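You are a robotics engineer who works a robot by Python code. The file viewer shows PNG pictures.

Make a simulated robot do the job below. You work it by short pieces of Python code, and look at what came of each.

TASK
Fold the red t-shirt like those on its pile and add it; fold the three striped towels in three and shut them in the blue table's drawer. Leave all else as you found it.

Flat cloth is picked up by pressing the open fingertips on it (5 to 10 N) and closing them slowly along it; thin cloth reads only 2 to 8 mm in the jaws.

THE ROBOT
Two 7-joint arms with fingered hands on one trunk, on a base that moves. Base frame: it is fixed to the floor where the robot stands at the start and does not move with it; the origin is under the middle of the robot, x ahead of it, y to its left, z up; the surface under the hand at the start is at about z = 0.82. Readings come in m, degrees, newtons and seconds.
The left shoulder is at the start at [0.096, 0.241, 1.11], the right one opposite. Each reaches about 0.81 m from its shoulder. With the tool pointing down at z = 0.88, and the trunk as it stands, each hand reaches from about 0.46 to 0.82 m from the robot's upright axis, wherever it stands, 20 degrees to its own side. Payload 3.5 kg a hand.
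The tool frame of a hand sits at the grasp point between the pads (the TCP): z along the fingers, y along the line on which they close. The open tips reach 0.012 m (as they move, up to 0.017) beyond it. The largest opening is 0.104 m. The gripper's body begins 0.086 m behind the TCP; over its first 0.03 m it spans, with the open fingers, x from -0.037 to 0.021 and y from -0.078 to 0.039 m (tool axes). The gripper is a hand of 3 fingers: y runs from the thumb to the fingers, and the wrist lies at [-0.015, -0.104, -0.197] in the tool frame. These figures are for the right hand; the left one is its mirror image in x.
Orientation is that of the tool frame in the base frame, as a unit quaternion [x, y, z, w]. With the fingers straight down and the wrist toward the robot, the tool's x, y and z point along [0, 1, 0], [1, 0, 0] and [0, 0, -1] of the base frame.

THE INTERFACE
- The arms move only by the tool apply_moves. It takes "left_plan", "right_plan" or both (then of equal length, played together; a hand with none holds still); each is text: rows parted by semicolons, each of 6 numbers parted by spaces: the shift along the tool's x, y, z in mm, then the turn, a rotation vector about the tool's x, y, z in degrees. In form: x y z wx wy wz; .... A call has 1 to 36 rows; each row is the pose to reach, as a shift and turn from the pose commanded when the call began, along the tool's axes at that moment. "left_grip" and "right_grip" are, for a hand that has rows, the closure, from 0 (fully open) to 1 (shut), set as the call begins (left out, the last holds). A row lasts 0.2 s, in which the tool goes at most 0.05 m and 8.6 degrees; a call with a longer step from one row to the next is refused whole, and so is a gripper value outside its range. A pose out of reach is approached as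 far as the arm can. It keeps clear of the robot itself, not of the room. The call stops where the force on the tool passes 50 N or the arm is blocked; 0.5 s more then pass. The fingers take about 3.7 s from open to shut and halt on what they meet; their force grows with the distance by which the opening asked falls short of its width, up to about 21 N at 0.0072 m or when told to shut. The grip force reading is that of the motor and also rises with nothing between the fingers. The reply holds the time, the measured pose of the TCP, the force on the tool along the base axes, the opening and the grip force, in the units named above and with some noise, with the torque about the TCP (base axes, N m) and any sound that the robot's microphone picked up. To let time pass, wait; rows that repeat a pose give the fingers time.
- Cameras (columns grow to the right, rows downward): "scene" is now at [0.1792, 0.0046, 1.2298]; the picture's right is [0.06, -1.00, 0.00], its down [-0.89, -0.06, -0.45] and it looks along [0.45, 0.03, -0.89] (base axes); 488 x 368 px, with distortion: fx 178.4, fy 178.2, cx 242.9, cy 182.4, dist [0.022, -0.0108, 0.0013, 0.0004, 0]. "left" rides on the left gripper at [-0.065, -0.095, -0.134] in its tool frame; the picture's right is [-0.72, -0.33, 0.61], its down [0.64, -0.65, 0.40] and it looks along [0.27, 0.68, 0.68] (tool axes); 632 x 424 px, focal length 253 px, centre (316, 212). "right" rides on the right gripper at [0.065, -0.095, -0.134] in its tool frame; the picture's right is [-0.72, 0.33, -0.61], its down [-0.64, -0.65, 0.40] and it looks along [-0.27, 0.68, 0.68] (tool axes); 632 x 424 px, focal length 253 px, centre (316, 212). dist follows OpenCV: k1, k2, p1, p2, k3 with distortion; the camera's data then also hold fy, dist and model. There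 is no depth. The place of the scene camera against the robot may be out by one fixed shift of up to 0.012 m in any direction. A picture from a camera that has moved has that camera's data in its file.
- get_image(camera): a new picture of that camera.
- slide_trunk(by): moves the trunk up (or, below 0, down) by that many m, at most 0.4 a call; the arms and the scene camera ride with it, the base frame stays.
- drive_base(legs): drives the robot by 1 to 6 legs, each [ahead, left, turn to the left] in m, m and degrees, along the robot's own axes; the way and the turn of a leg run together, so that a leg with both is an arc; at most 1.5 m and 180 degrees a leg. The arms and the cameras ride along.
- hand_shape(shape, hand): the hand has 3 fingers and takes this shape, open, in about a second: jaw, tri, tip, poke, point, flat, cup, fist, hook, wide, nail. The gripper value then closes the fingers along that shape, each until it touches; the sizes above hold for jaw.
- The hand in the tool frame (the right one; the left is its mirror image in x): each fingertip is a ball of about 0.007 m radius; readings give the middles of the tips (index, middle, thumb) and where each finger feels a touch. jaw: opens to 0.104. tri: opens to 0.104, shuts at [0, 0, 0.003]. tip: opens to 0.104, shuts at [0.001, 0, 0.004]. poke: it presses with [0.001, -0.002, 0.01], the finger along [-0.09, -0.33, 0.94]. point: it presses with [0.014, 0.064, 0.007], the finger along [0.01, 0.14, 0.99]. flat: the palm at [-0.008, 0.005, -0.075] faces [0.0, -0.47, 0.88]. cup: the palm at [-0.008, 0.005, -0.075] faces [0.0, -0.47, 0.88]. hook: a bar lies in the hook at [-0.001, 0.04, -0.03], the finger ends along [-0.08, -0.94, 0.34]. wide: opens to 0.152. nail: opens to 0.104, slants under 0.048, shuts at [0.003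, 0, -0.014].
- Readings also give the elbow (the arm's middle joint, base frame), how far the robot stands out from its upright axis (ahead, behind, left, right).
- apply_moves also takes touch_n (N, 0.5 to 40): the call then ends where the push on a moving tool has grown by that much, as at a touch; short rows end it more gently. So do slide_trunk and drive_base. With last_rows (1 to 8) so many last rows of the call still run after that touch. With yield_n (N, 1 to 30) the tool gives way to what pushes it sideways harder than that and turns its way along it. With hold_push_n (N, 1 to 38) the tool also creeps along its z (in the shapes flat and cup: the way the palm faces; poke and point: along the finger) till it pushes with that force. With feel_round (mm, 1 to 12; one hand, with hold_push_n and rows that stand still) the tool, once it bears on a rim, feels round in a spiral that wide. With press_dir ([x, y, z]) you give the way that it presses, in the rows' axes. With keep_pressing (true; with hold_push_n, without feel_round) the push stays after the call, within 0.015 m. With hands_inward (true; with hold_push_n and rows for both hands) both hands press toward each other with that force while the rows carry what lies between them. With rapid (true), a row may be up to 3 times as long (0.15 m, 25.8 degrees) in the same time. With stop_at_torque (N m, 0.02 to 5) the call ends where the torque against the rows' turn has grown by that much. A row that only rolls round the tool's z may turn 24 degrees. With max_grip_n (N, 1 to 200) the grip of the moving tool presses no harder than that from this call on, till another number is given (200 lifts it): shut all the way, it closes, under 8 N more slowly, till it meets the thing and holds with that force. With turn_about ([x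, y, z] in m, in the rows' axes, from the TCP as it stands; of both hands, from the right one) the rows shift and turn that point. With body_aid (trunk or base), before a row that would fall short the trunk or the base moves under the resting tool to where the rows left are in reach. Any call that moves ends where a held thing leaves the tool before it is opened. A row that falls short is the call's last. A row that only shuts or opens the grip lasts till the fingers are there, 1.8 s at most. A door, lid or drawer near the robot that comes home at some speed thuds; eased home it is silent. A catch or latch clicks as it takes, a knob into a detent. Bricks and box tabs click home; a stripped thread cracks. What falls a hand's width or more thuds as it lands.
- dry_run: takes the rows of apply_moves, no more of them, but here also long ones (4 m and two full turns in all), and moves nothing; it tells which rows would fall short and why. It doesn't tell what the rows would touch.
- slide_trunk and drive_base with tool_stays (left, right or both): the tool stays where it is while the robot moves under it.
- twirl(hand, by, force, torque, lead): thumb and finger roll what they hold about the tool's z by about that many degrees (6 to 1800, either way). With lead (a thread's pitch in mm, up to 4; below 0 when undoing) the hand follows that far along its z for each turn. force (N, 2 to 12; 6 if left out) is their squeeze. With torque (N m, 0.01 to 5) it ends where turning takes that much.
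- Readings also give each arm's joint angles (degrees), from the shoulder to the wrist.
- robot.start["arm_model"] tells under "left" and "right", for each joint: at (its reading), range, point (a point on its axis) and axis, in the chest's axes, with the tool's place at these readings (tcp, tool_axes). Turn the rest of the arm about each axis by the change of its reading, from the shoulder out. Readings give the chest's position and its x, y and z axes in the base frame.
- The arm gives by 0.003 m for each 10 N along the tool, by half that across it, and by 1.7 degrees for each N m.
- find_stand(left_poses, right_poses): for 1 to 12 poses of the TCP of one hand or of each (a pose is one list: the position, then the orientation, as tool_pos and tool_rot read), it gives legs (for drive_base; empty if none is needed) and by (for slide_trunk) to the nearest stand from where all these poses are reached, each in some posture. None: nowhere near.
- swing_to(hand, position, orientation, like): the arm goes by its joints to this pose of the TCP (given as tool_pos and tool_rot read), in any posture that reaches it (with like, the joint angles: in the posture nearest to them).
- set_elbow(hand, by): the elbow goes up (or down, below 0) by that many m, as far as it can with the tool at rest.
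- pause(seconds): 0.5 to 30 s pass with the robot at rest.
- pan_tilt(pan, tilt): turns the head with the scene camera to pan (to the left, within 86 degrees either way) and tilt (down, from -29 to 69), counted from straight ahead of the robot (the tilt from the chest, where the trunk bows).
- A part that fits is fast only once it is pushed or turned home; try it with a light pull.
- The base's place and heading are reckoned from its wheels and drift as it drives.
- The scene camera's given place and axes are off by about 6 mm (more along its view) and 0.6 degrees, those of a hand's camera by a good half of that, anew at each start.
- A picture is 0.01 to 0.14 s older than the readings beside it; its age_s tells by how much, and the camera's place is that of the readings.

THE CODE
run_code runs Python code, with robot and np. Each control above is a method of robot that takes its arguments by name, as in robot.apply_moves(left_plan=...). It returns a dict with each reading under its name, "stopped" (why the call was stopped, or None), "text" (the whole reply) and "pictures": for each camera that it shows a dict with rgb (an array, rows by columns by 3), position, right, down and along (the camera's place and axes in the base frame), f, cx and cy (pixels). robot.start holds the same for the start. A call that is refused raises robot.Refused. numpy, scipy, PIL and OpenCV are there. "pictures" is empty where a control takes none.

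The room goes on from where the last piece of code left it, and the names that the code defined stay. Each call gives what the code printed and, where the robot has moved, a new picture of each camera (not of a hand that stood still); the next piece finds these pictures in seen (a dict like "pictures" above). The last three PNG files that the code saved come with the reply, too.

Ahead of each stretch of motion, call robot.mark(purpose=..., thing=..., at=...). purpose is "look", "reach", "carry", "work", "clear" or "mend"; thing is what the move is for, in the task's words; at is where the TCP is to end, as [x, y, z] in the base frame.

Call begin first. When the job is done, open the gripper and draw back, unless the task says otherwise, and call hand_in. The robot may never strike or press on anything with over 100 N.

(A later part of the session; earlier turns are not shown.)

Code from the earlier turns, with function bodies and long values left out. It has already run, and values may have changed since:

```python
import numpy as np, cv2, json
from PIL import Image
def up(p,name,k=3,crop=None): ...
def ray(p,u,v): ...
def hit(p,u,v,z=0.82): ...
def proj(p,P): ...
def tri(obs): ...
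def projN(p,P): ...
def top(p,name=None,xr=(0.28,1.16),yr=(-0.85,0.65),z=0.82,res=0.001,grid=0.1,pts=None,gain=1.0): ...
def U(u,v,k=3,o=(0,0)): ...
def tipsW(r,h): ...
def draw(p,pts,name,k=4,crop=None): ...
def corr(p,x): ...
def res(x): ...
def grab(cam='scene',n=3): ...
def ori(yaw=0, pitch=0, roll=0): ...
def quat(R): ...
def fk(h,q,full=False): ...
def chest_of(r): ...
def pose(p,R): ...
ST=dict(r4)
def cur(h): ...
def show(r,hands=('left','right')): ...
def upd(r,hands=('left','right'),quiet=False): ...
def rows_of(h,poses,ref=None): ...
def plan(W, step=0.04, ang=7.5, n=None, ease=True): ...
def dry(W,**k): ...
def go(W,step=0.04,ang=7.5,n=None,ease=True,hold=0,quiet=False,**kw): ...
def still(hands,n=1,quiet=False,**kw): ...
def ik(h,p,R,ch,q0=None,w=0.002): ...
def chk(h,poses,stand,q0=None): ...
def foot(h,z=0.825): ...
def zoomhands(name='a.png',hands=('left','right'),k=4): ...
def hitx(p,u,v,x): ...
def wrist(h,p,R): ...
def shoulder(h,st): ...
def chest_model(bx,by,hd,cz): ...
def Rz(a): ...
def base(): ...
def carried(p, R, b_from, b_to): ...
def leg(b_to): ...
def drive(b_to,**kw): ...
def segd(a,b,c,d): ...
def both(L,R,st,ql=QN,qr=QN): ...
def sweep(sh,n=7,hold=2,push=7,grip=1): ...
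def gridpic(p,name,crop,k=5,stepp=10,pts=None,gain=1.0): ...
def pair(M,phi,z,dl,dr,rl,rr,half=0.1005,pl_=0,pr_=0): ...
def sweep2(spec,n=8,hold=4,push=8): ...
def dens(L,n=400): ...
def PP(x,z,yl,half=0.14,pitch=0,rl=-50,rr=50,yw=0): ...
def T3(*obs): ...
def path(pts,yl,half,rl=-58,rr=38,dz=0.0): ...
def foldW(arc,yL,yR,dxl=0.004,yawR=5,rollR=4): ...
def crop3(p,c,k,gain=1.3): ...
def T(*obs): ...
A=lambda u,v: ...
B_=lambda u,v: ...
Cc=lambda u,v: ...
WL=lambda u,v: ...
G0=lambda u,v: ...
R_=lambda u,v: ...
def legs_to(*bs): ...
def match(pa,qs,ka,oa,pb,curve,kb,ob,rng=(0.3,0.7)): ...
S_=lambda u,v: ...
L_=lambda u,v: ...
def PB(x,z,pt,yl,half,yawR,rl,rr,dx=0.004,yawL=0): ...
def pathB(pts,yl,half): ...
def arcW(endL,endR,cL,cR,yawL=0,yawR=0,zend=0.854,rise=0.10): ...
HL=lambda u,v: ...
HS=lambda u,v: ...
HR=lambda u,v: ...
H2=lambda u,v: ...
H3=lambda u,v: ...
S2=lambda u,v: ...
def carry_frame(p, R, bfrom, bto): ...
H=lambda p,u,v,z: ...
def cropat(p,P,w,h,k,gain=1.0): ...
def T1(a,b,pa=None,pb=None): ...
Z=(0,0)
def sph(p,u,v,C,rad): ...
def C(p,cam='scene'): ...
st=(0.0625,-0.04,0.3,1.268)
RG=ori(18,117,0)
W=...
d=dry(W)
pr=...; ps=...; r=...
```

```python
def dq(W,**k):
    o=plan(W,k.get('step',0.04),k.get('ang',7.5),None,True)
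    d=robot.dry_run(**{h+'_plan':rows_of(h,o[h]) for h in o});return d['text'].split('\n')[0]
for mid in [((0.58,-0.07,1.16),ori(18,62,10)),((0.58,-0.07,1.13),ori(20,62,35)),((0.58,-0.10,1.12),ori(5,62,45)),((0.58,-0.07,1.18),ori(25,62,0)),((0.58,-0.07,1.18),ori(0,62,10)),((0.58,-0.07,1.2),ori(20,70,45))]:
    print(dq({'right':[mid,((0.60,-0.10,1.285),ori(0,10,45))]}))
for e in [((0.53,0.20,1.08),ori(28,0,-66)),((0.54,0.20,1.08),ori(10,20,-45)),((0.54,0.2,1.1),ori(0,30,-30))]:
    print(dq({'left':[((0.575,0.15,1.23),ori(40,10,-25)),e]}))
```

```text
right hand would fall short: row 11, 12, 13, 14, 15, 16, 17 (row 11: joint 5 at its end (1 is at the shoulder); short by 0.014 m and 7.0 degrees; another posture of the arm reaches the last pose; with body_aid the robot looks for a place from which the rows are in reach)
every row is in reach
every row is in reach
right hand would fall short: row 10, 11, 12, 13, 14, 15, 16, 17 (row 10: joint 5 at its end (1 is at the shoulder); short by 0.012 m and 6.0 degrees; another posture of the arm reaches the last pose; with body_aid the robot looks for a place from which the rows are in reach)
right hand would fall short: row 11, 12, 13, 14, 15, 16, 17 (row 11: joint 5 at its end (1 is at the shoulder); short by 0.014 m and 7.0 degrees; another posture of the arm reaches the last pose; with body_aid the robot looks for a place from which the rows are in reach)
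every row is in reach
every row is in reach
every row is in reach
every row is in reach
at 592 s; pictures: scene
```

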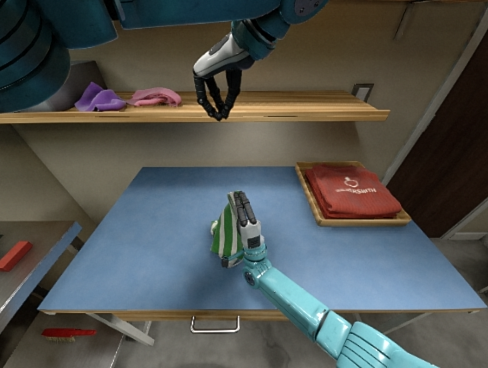

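```python
W={'left':[((0.575,0.15,1.23),ori(40,10,-25)),((0.54,0.20,1.08),ori(10,20,-45))],
   'right':[((0.58,-0.07,1.13),ori(20,62,35)),((0.60,-0.10,1.285),ori(0,10,45))]}
t_=dq(W,step=0.025,ang=6);print(t_)
if 'every row is in reach' in t_:
    r=go(W,step=0.025,ang=6,hold=1,left_grip=0.55)
    print(r['right_fingertips'])
    a1=grab('scene',1);ps=grab('scene',1);pr=grab('right',1);pl=grab('left',1)
    gridpic(ps,'s.png',(190,110,320,270),k=7)
```

```text
every row is in reach
t=598.8 stopped: None base [0.0625, -0.0405, 0.3] chest [0.0954, -0.039, 1.2688]
  left [0.5398, 0.2004, 1.08] z [ 0.36 -0.65 -0.67] y [0.93 0.16 0.34] F [0.2, -0.7, 4.7] w 0.0464 gf 0.1 q [99.4, 83.0, -117.6, 128.5, -8.3, -19.6, 135.3] elb [0.176, 0.498, 1.259]
  right [0.5993, -0.1003, 1.2848] z [ 0.12  0.71 -0.7 ] y [ 0.99 -0.01  0.17] F [-0.4, 1.4, 0.4] w 0.0 gf 21.3 q [64.5, 12.1, -15.2, 109.9, 45.2, -95.6, 57.9] elb [0.386, -0.334, 1.142]
   ["left joints allow a turn about the tool's z of: [0.0, -180.0]", "right joints allow a turn about the tool's z of: [140.0, -140.0]", 'stops so far: 1']
[[0.006, 0.0041, 0.0046], [-0.0074, 0.0011, 0.0049], [0.0008, -0.0066, 0.0046]]
at 601 s; pictures: scene, right, left, s.png
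```

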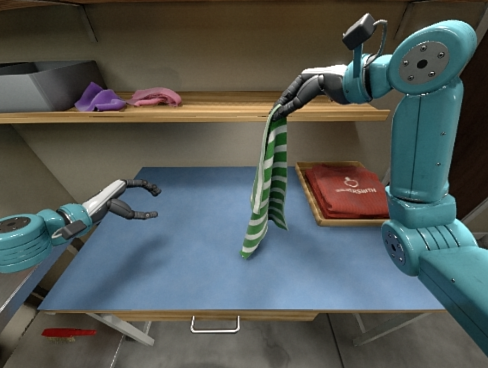

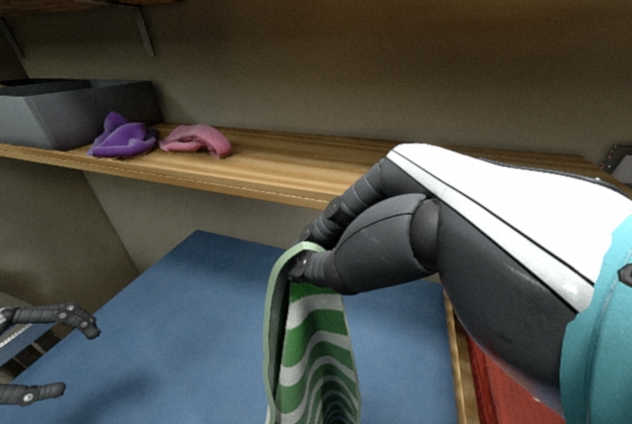

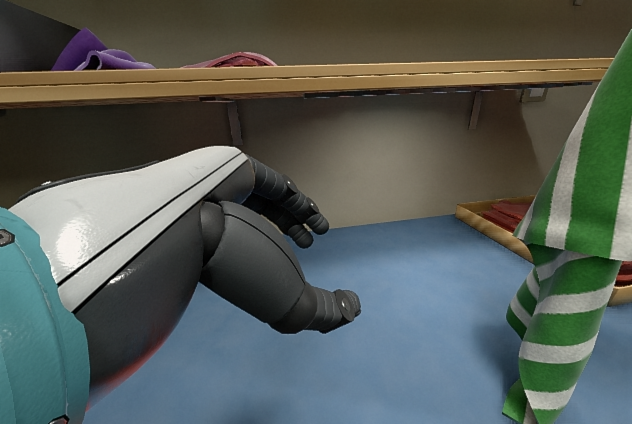

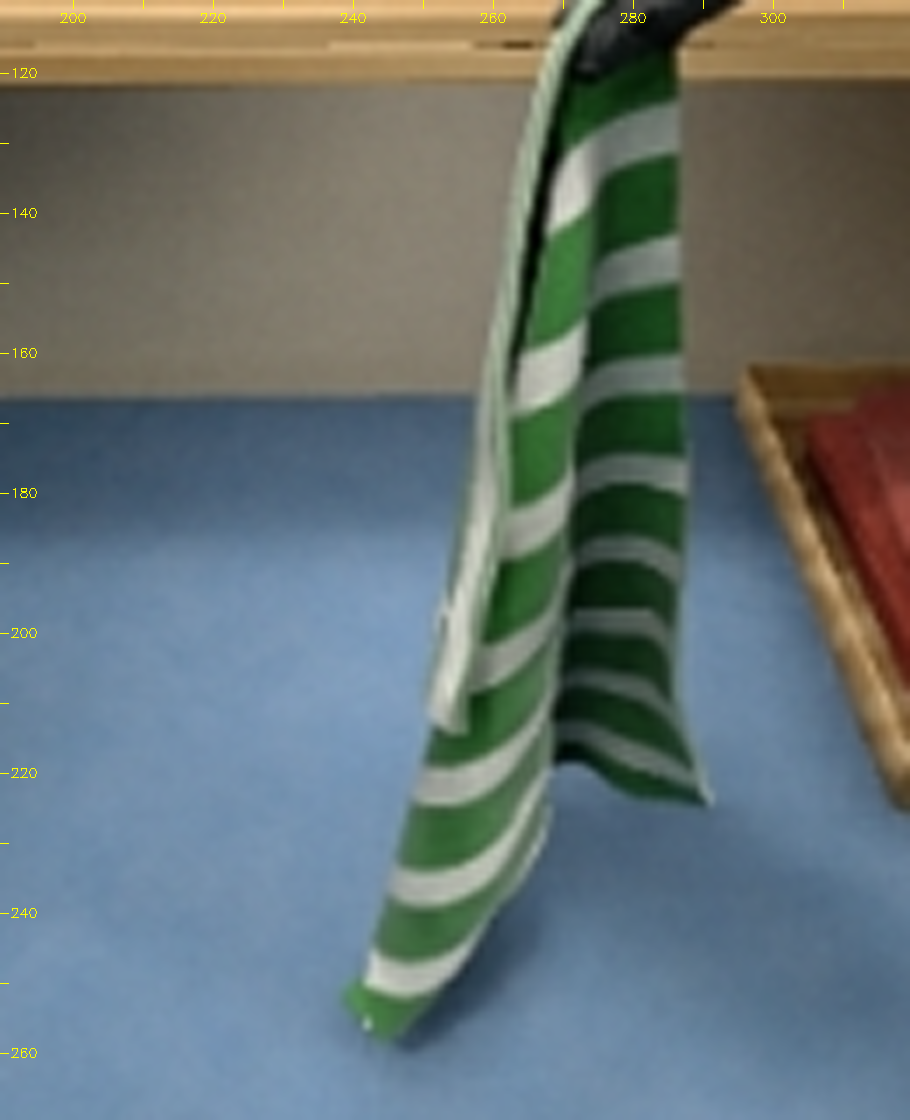

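```python
ps=grab('scene',2);pr=grab('right',2);pl=grab('left',2)
gridpic(ps,'s.png',(230,170,300,265),k=11);gridpic(pl,'l.png',(480,150,632,424),k=4,stepp=20);gridpic(pr,'r.png',(240,220,400,424),k=5,stepp=20)
Pc=cur('right')[0]
print(sph(ps,256,214,Pc,0.256),sph(ps,251,211.5,Pc,0.256))
for uv in [(515,235),(528,245),(566,250),(620,259)]: print(uv,sph(pl,*uv,Pc,0.262))
```

```text
(array([ 0.35 , -0.046,  1.263]), array([ 0.536, -0.065,  1.039])) (array([ 0.351, -0.04 ,  1.266]), array([ 0.545, -0.052,  1.039]))
(515, 235) (array([0.539, 0.057, 1.084]), array([ 0.614, -0.034,  1.032]))
(528, 245) (array([0.539, 0.042, 1.074]), array([ 0.589, -0.025,  1.034]))
(566, 250) (array([0.512, 0.047, 1.086]), array([ 0.584, -0.068,  1.025]))
(620, 259) (array([0.49 , 0.041, 1.093]), array([ 0.558, -0.099,  1.026]))
at 604 s; pictures: s.png, l.png, r.png
```

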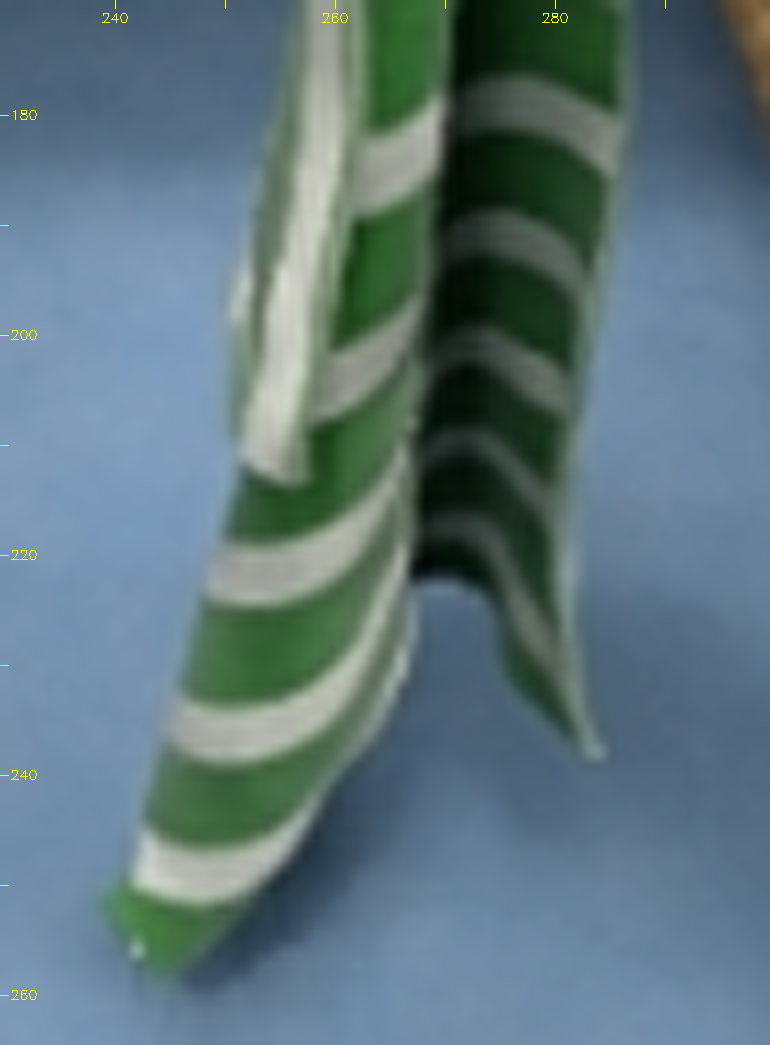

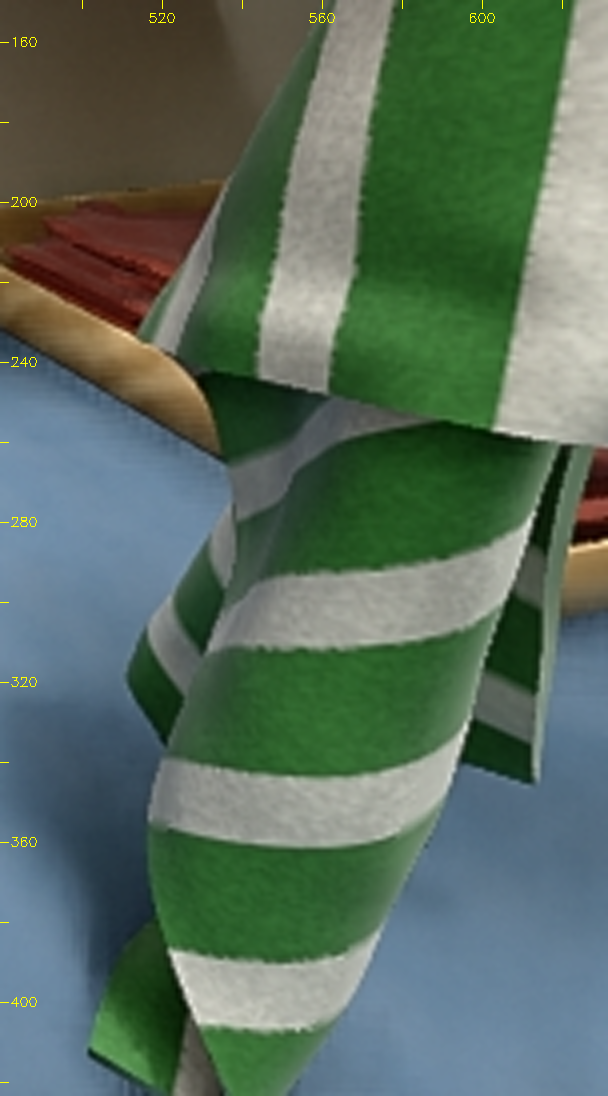

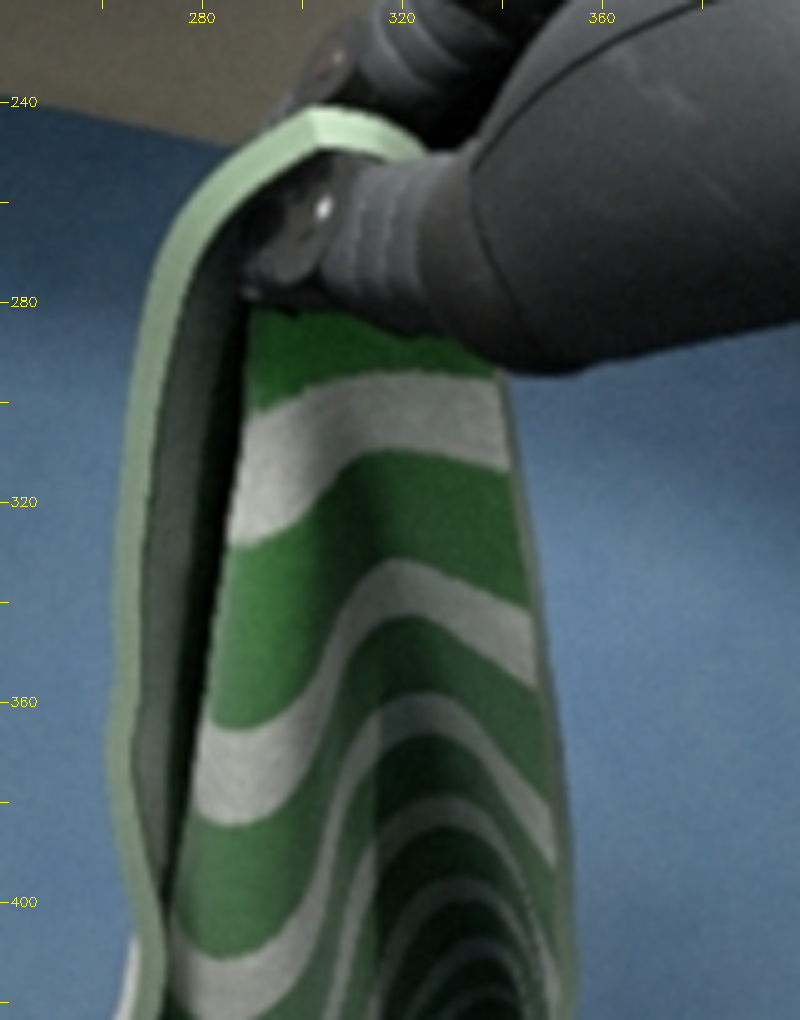

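```python
W={'right':[((0.665,-0.025,1.262),ori(-42,10,45))]}
t_=dq(W,step=0.015,ang=5);print(t_)
LG=ori(42,0,-66)
chk('left',[((0.565,0.135,1.075),LG),((0.645,0.03,1.04),LG)],st,[0,10,0,125,30,-45,55])
if 'every row is in reach' in t_:
    r=go(W,step=0.015,ang=5,hold=1)
    print(r['right_fingertips'])
    ps=grab('scene',1);pr=grab('right',1);pl=grab('left',1)
    gridpic(ps,'s.png',(180,110,310,270),k=7);up(pl,'l.png',2)
```

```text
every row is in reach
left [0.565 0.135 1.075] err 0.0 [  6  -2   1 135  10 -65  66] elb [0.15 0.19 0.96] wr [0.36 0.2  1.14]
left [0.645 0.03  1.04 ] err 0.0 [ 15 -15  -9 111  -9 -51  69] elb [0.19 0.12 0.98] wr [0.44 0.1  1.11]
t=606.9 stopped: None base [0.0625, -0.0405, 0.3] chest [0.0954, -0.0391, 1.2683]
  right [0.6649, -0.025, 1.2631] z [ 0.57  0.44 -0.69] y [ 0.73 -0.66  0.18] F [-1.2, 1.8, 1.1] w 0.0 gf 21.3 q [84.9, 6.6, -58.1, 95.4, 16.3, -100.7, 111.6] elb [0.417, -0.289, 1.23]
   ["right joints allow a turn about the tool's z of: [90.0, -100.0]", 'stops so far: 1']
[[0.0063, 0.0039, 0.0049], [-0.0074, 0.0011, 0.0049], [0.0009, -0.0073, 0.0038]]
at 608 s; pictures: scene, right, s.png, l.png
```

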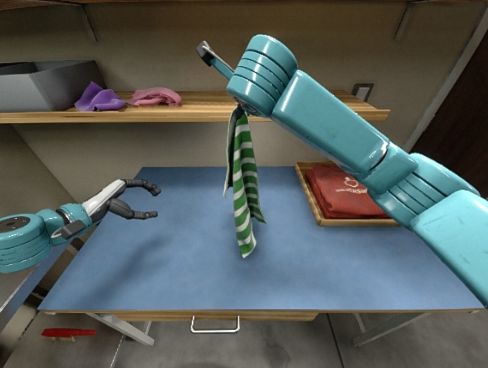

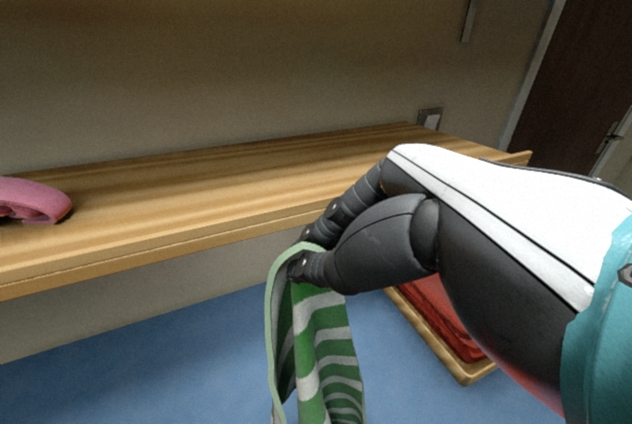

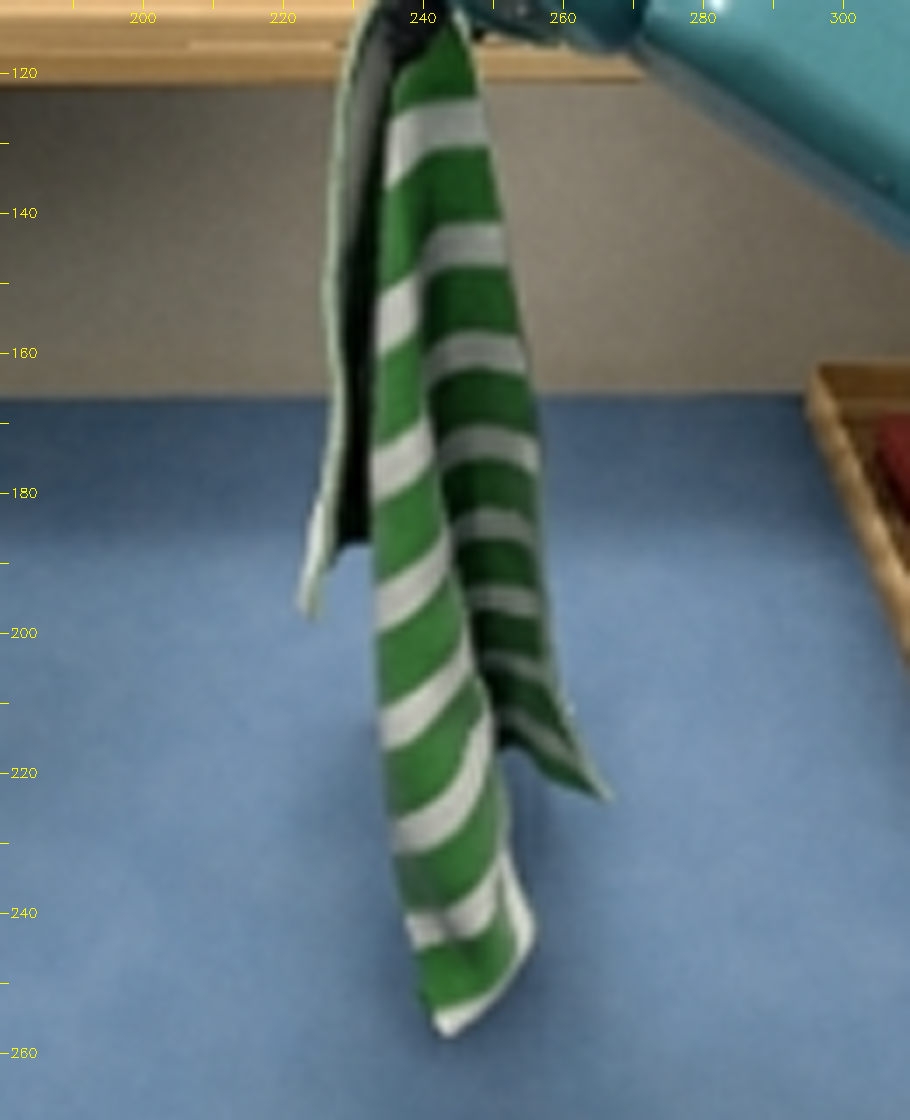

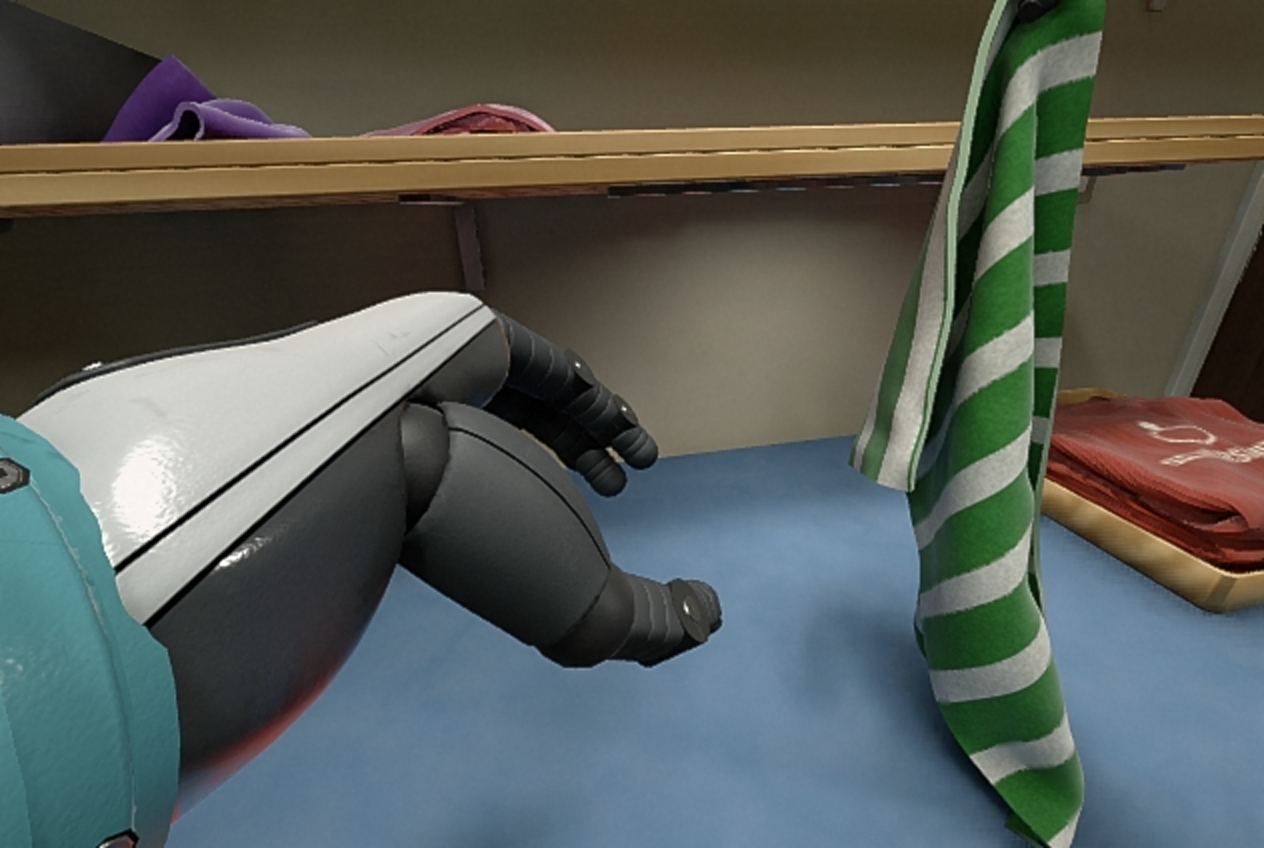

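```python
print('corner',T((pl,913,491,2,Z),(ps,224.6,197.5,1,Z)),'w1',T((pl,876,482,2,Z),(ps,222.2,195,1,Z)))
for uv in [(876,482),(860,472),(850,463)]: print(np.round(hit(pl,*U(*uv,2),1.008),3))
print('edge');_=match(pl,[(918,460),(935,380),(950,300)],2,Z,ps,[(224.6,197.5),(226,190),(227.5,180),(228,170),(227,160),(226.5,150)],1,Z,rng=(0.15,0.6))
print('body',T((pl,935,545,2,Z),(ps,235,212,1,Z)),T((pl,960,400,2,Z),(ps,234,179,1,Z)))
ps2=grab('scene',2);pl2=grab('left',2)
gridpic(ps2,'s.png',(210,160,260,220),k=14);gridpic(pl2,'l.png',(400,170,540,320),k=6)
```

```text
corner (array([0.623, 0.029, 1.019]), np.float64(1.9)) w1 (array([0.641, 0.039, 1.015]), np.float64(3.0))
[0.658 0.029 1.008]
[0.672 0.032 1.008]
[0.685 0.031 1.008]
edge
   (918, 460) [0.632 0.024 1.037] 0.0
   (935, 380) [0.641 0.017 1.082] 0.0
   (950, 300) [0.644 0.014 1.126] 0.1
body (array([ 0.62 , -0.001,  0.966]), np.float64(9.1)) (array([ 0.644, -0.003,  1.07 ]), np.float64(2.5))
at 611 s; pictures: s.png, l.png
```

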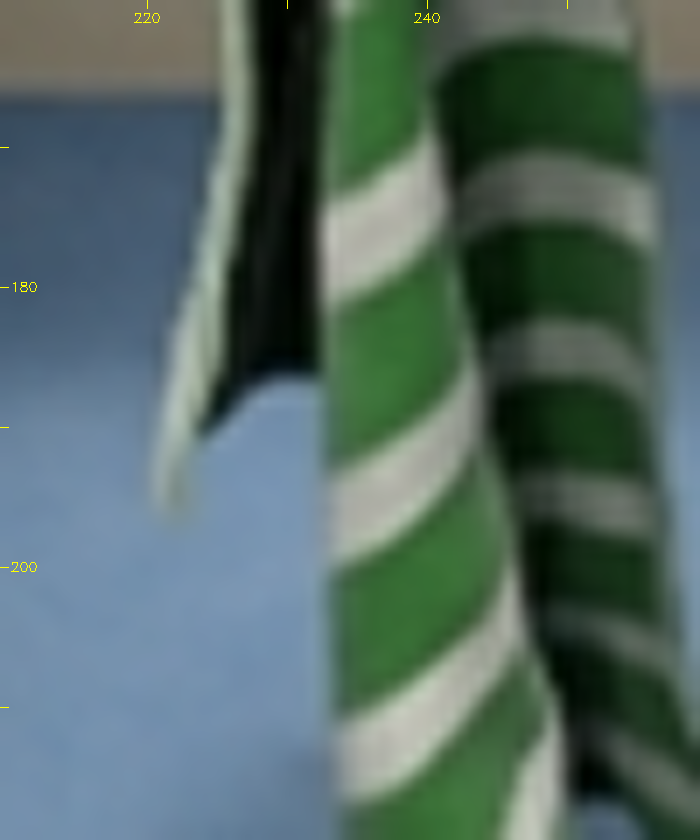

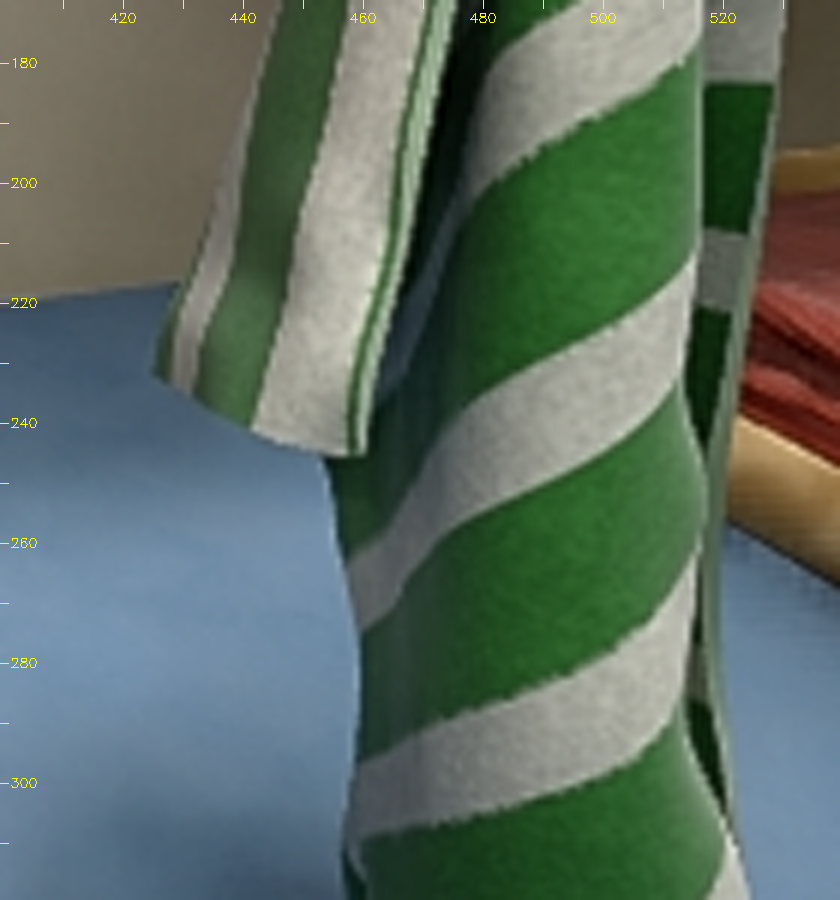

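```python
LG=ori(70,0,-66)
zt=LG[:,2];PG=np.array([0.647,0.034,1.039]);print(zt,PG-0.08*zt)
W={'left':[((0.55,0.12,1.08),ori(42,8,-58)),(PG-0.08*zt,LG)]}
print(dq(W));print(dq({'left':W['left']+[(PG,LG)]}))
q1=chk('left',[(PG-0.08*zt,LG),(PG,LG)],st,[0,10,0,125,30,-45,55])
q1=chk('left',[(PG-0.08*zt,LG)],st,[0,10,0,125,30,-45,55])
```

```text
[ 0.8585 -0.3125 -0.4067] [0.5783 0.059  1.0715]
every row is in reach
every row is in reach
left [0.578 0.059 1.072] err 0.0 [  5 -21 -26 122 -57 -63 102] elb [0.14 0.08 0.99] wr [0.37 0.02 1.14]
left [0.647 0.034 1.039] err 0.0 [ 16 -21 -22 102 -58 -59 113] elb [0.19 0.08 1.  ] wr [ 0.44 -0.    1.11]
left [0.578 0.059 1.072] err 0.0 [  5 -21 -26 122 -57 -63 102] elb [0.14 0.08 0.99] wr [0.37 0.02 1.14]
at 611 s; pictures: scene
```

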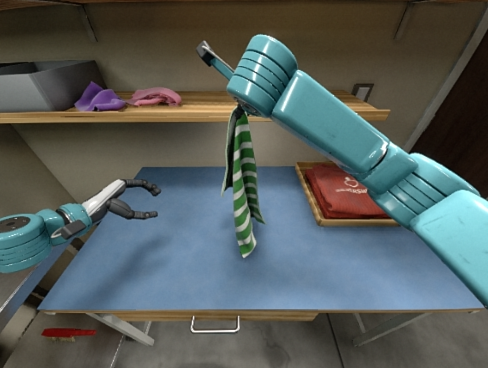

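```python
robot.mark(purpose='reach',thing='green striped towel',at=[0.647,0.034,1.039])
W={'left':[((0.55,0.12,1.08),ori(42,8,-58)),(PG-0.07*zt,LG)]}
r=go(W,step=0.03,ang=6.5,left_grip=0.66)
print(tipsW(ST,'left'))
ps=grab('scene',1);pl=grab('left',1)
gridpic(ps,'s.png',(180,150,280,260),k=9);up(pl,'l.png',2)
```

```text
t=614.0 stopped: None base [0.0625, -0.0404, 0.3] chest [0.0956, -0.0389, 1.2689]
  left [0.5877, 0.056, 1.0673] z [ 0.86 -0.31 -0.4 ] y [ 0.34  0.94 -0.  ] F [-0.7, -0.7, 3.6] w 0.0373 gf 0.1 q [60.0, 23.9, -82.2, 118.8, -14.2, -111.3, 163.1] elb [0.352, 0.299, 1.107]
   ["left joints allow a turn about the tool's z of: [210.0, -70.0]", 'stops so far: 1']
[[0.6013 0.0772 1.0712]
 [0.5954 0.0799 1.056 ]
 [0.5808 0.0305 1.0658]]
at 615 s; pictures: scene, left, s.png, l.png
```

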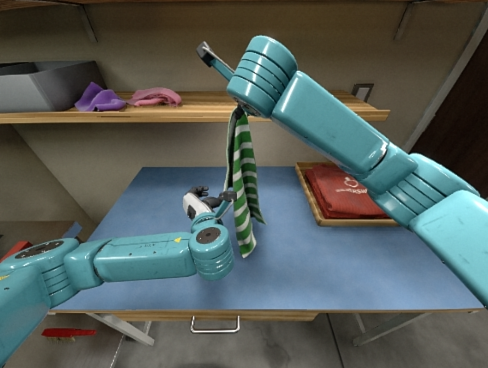

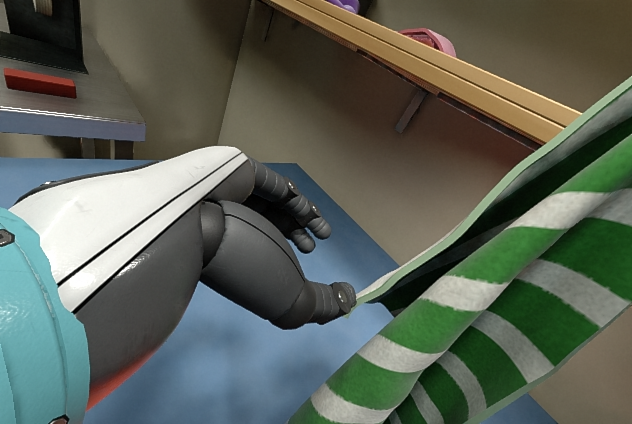

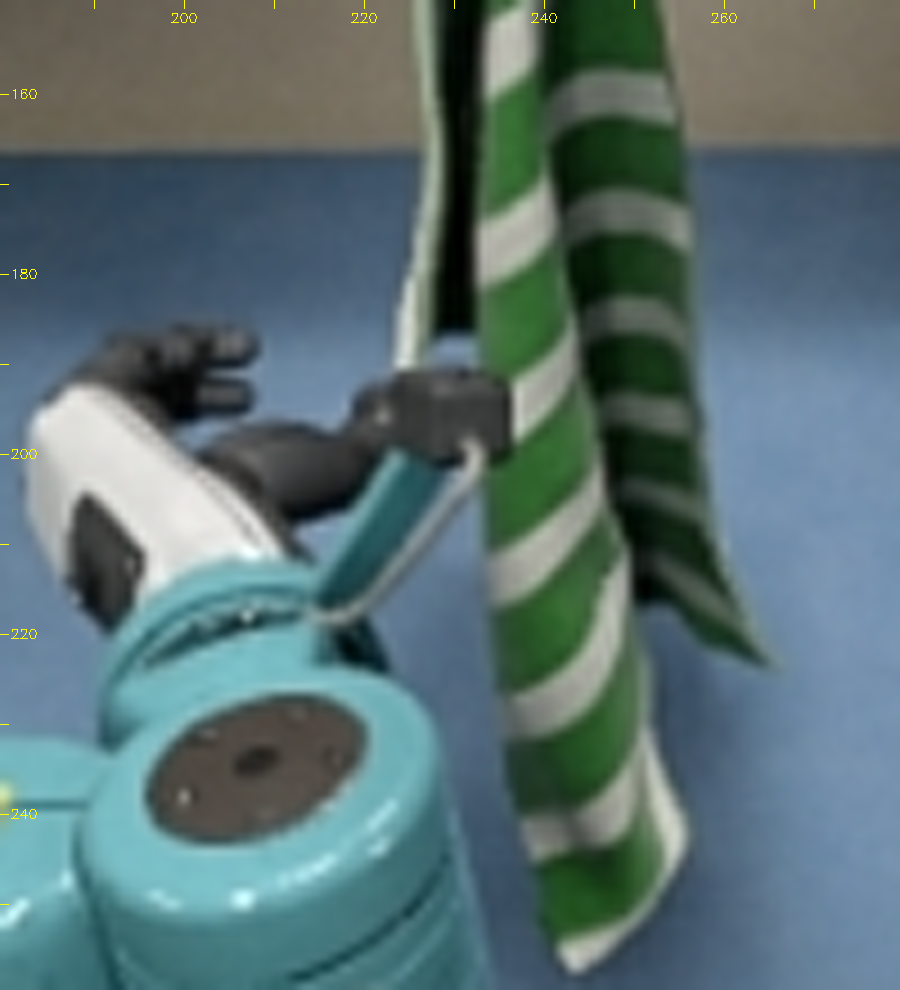

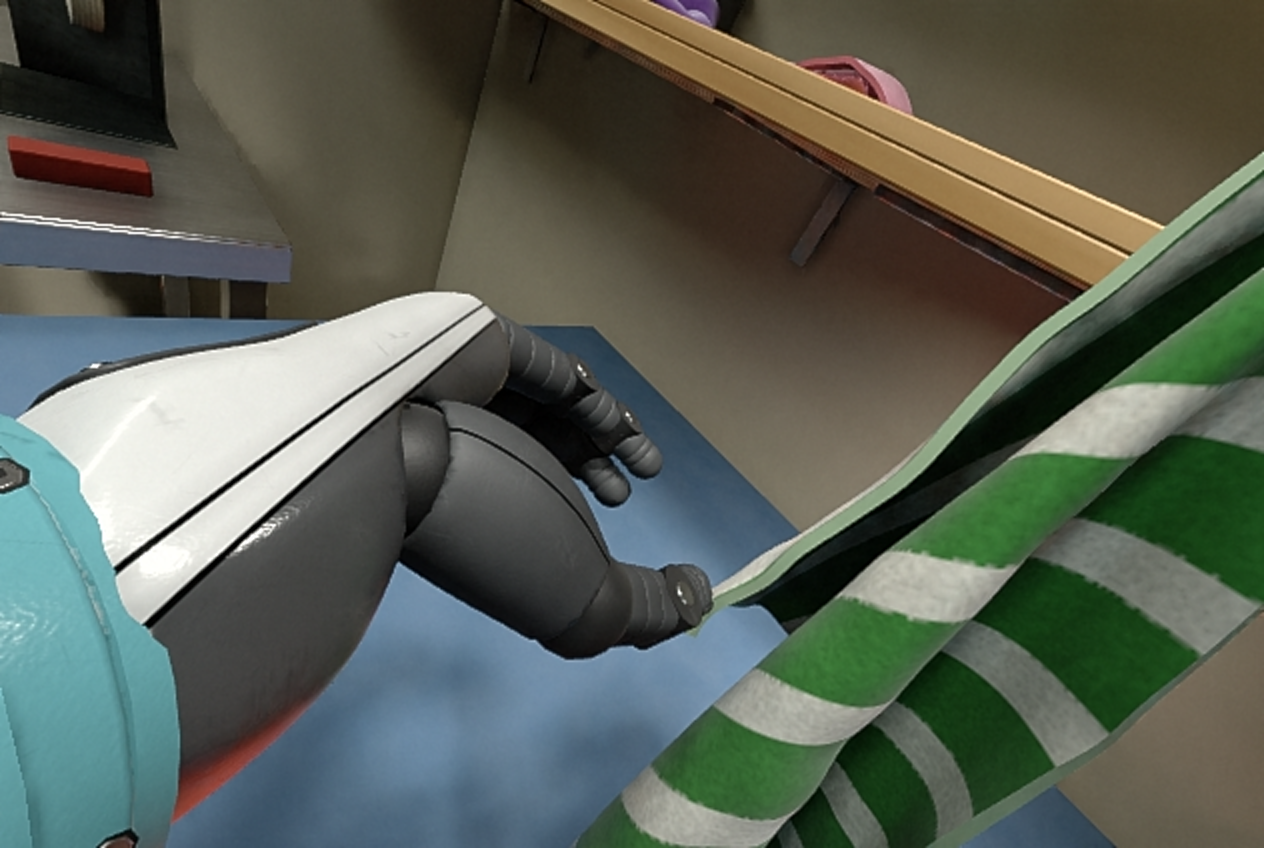

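```python
ps=grab('scene',1);pl=grab('left',1)
gridpic(ps,'s.png',(210,150,250,200),k=16);gridpic(pl,'l.png',(330,200,520,340),k=6)
_=match(pl,[(735,600),(790,555),(860,508),(930,460),(1000,380)],2,Z,ps,[(224.8,197),(226,190),(227.3,180),(228,170),(227.3,160),(226.6,150)],1,Z,rng=(0.1,0.5))
print(np.round(hit(pl,*U(693,634,2),1.017),3))
for q_ in [(0.622,0.033,1.018),(0.628,0.024,1.04)]: print(np.round(proj(pl,q_)*2))
```

```text
(735, 600) [0.548 0.014 1.109] 0.0
   (790, 555) [0.548 0.012 1.126] 0.5
   (860, 508) [0.77  0.028 1.04 ] 0.0
   (930, 460) [0.613 0.011 1.136] 0.0
   (1000, 380) [0.659 0.015 1.155] 0.0
[0.621 0.027 1.017]
[686. 619.]
[736. 601.]
at 615 s; pictures: s.png, l.png
```

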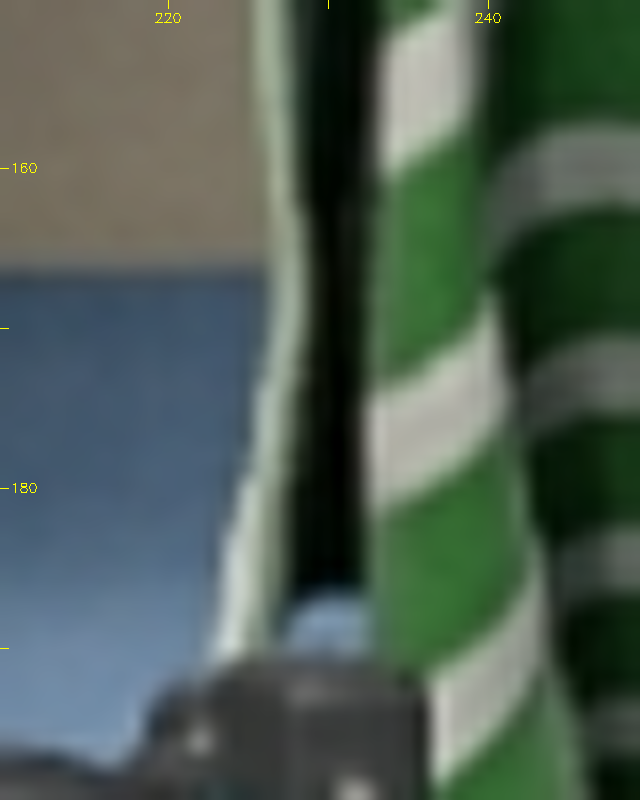

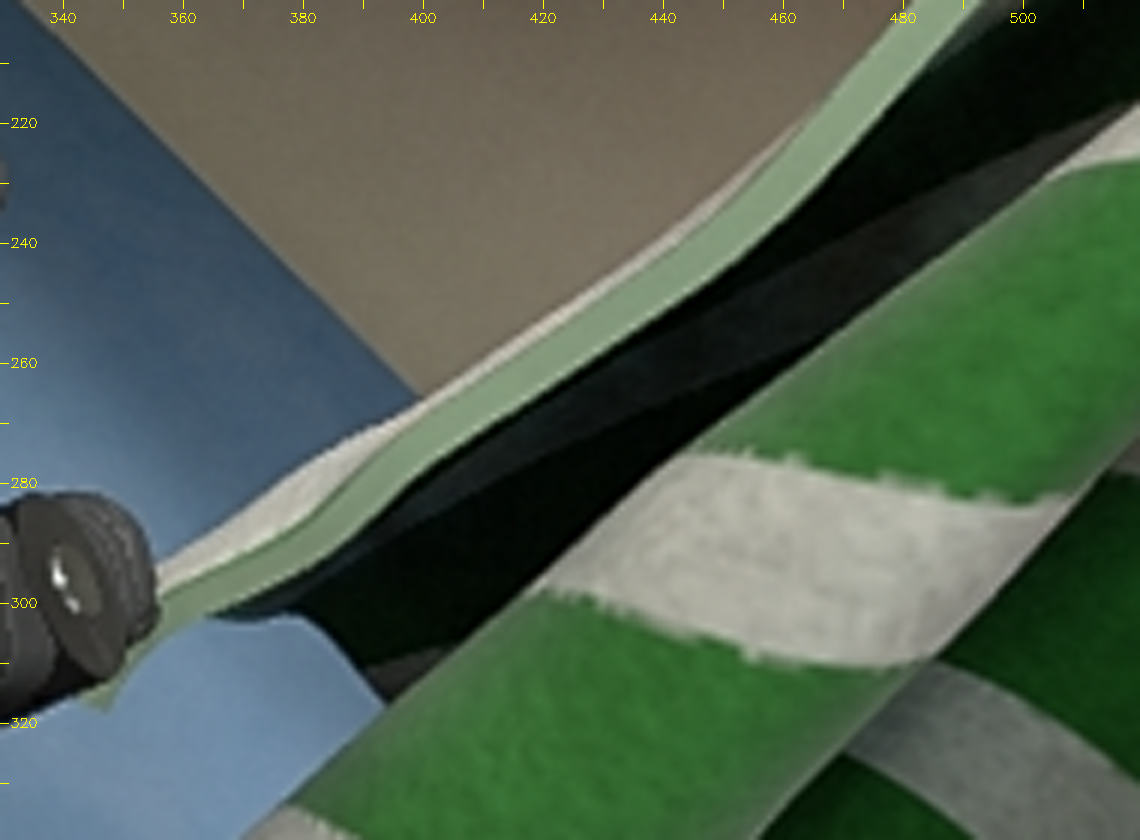

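```python
W={'left':[((0.612,0.038,1.052),LG),((0.647,0.032,1.039),LG)]}
r=go(W,step=0.014)
pl=grab('left',1);a=gridpic(pl,None,(250,170,480,380),k=4,stepp=20)
r=still(['left'],n=8,left_grip=1)
print(r['left_fingertips'],r['right_fingertips'])
pl=grab('left',1);b=gridpic(pl,None,(250,170,480,380),k=4,stepp=20);Image.fromarray(np.hstack([a,b])).save('l.png')
```

```text
t=616.4 stopped: None base [0.0625, -0.0405, 0.3] chest [0.0954, -0.039, 1.2688]
  left [0.6464, 0.0314, 1.039] z [ 0.86 -0.31 -0.4 ] y [0.34 0.94 0.  ] F [-0.3, -0.9, 3.9] w 0.0373 gf 0.1 q [52.0, 15.7, -71.3, 101.0, -21.9, -96.9, 156.1] elb [0.339, 0.258, 1.072]
   ["left joints allow a turn about the tool's z of: [210.0, -80.0]", 'stops so far: 1']
t=620.9 stopped: None base [0.0625, -0.0405, 0.3] chest [0.0954, -0.0389, 1.2688]
  left [0.6464, 0.0318, 1.0394] z [ 0.86 -0.31 -0.4 ] y [ 0.34  0.94 -0.  ] F [-0.4, -1.2, 4.4] w 0.0 gf 20.7 q [52.0, 15.7, -71.3, 101.0, -21.9, -96.9, 156.2] elb [0.339, 0.258, 1.072]
   ['left_mean force: [-0.42, -1.03, 4.22]', 'right_mean force: [-1.7, 2.27, 0.83]', "left joints allow a turn about the tool's z of: [210.0, -80.0]", 'stops so far: 1']
[[-0.007, 0.0018, 0.0043], [0.0115, 0.0015, 0.0057], [0.0007, -0.0103, 0.0032]] [[0.0061, 0.0042, 0.0038], [-0.0074, 0.0011, 0.0049], [0.0009, -0.0073, 0.0038]]
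at 622 s; pictures: scene, left, l.png
```

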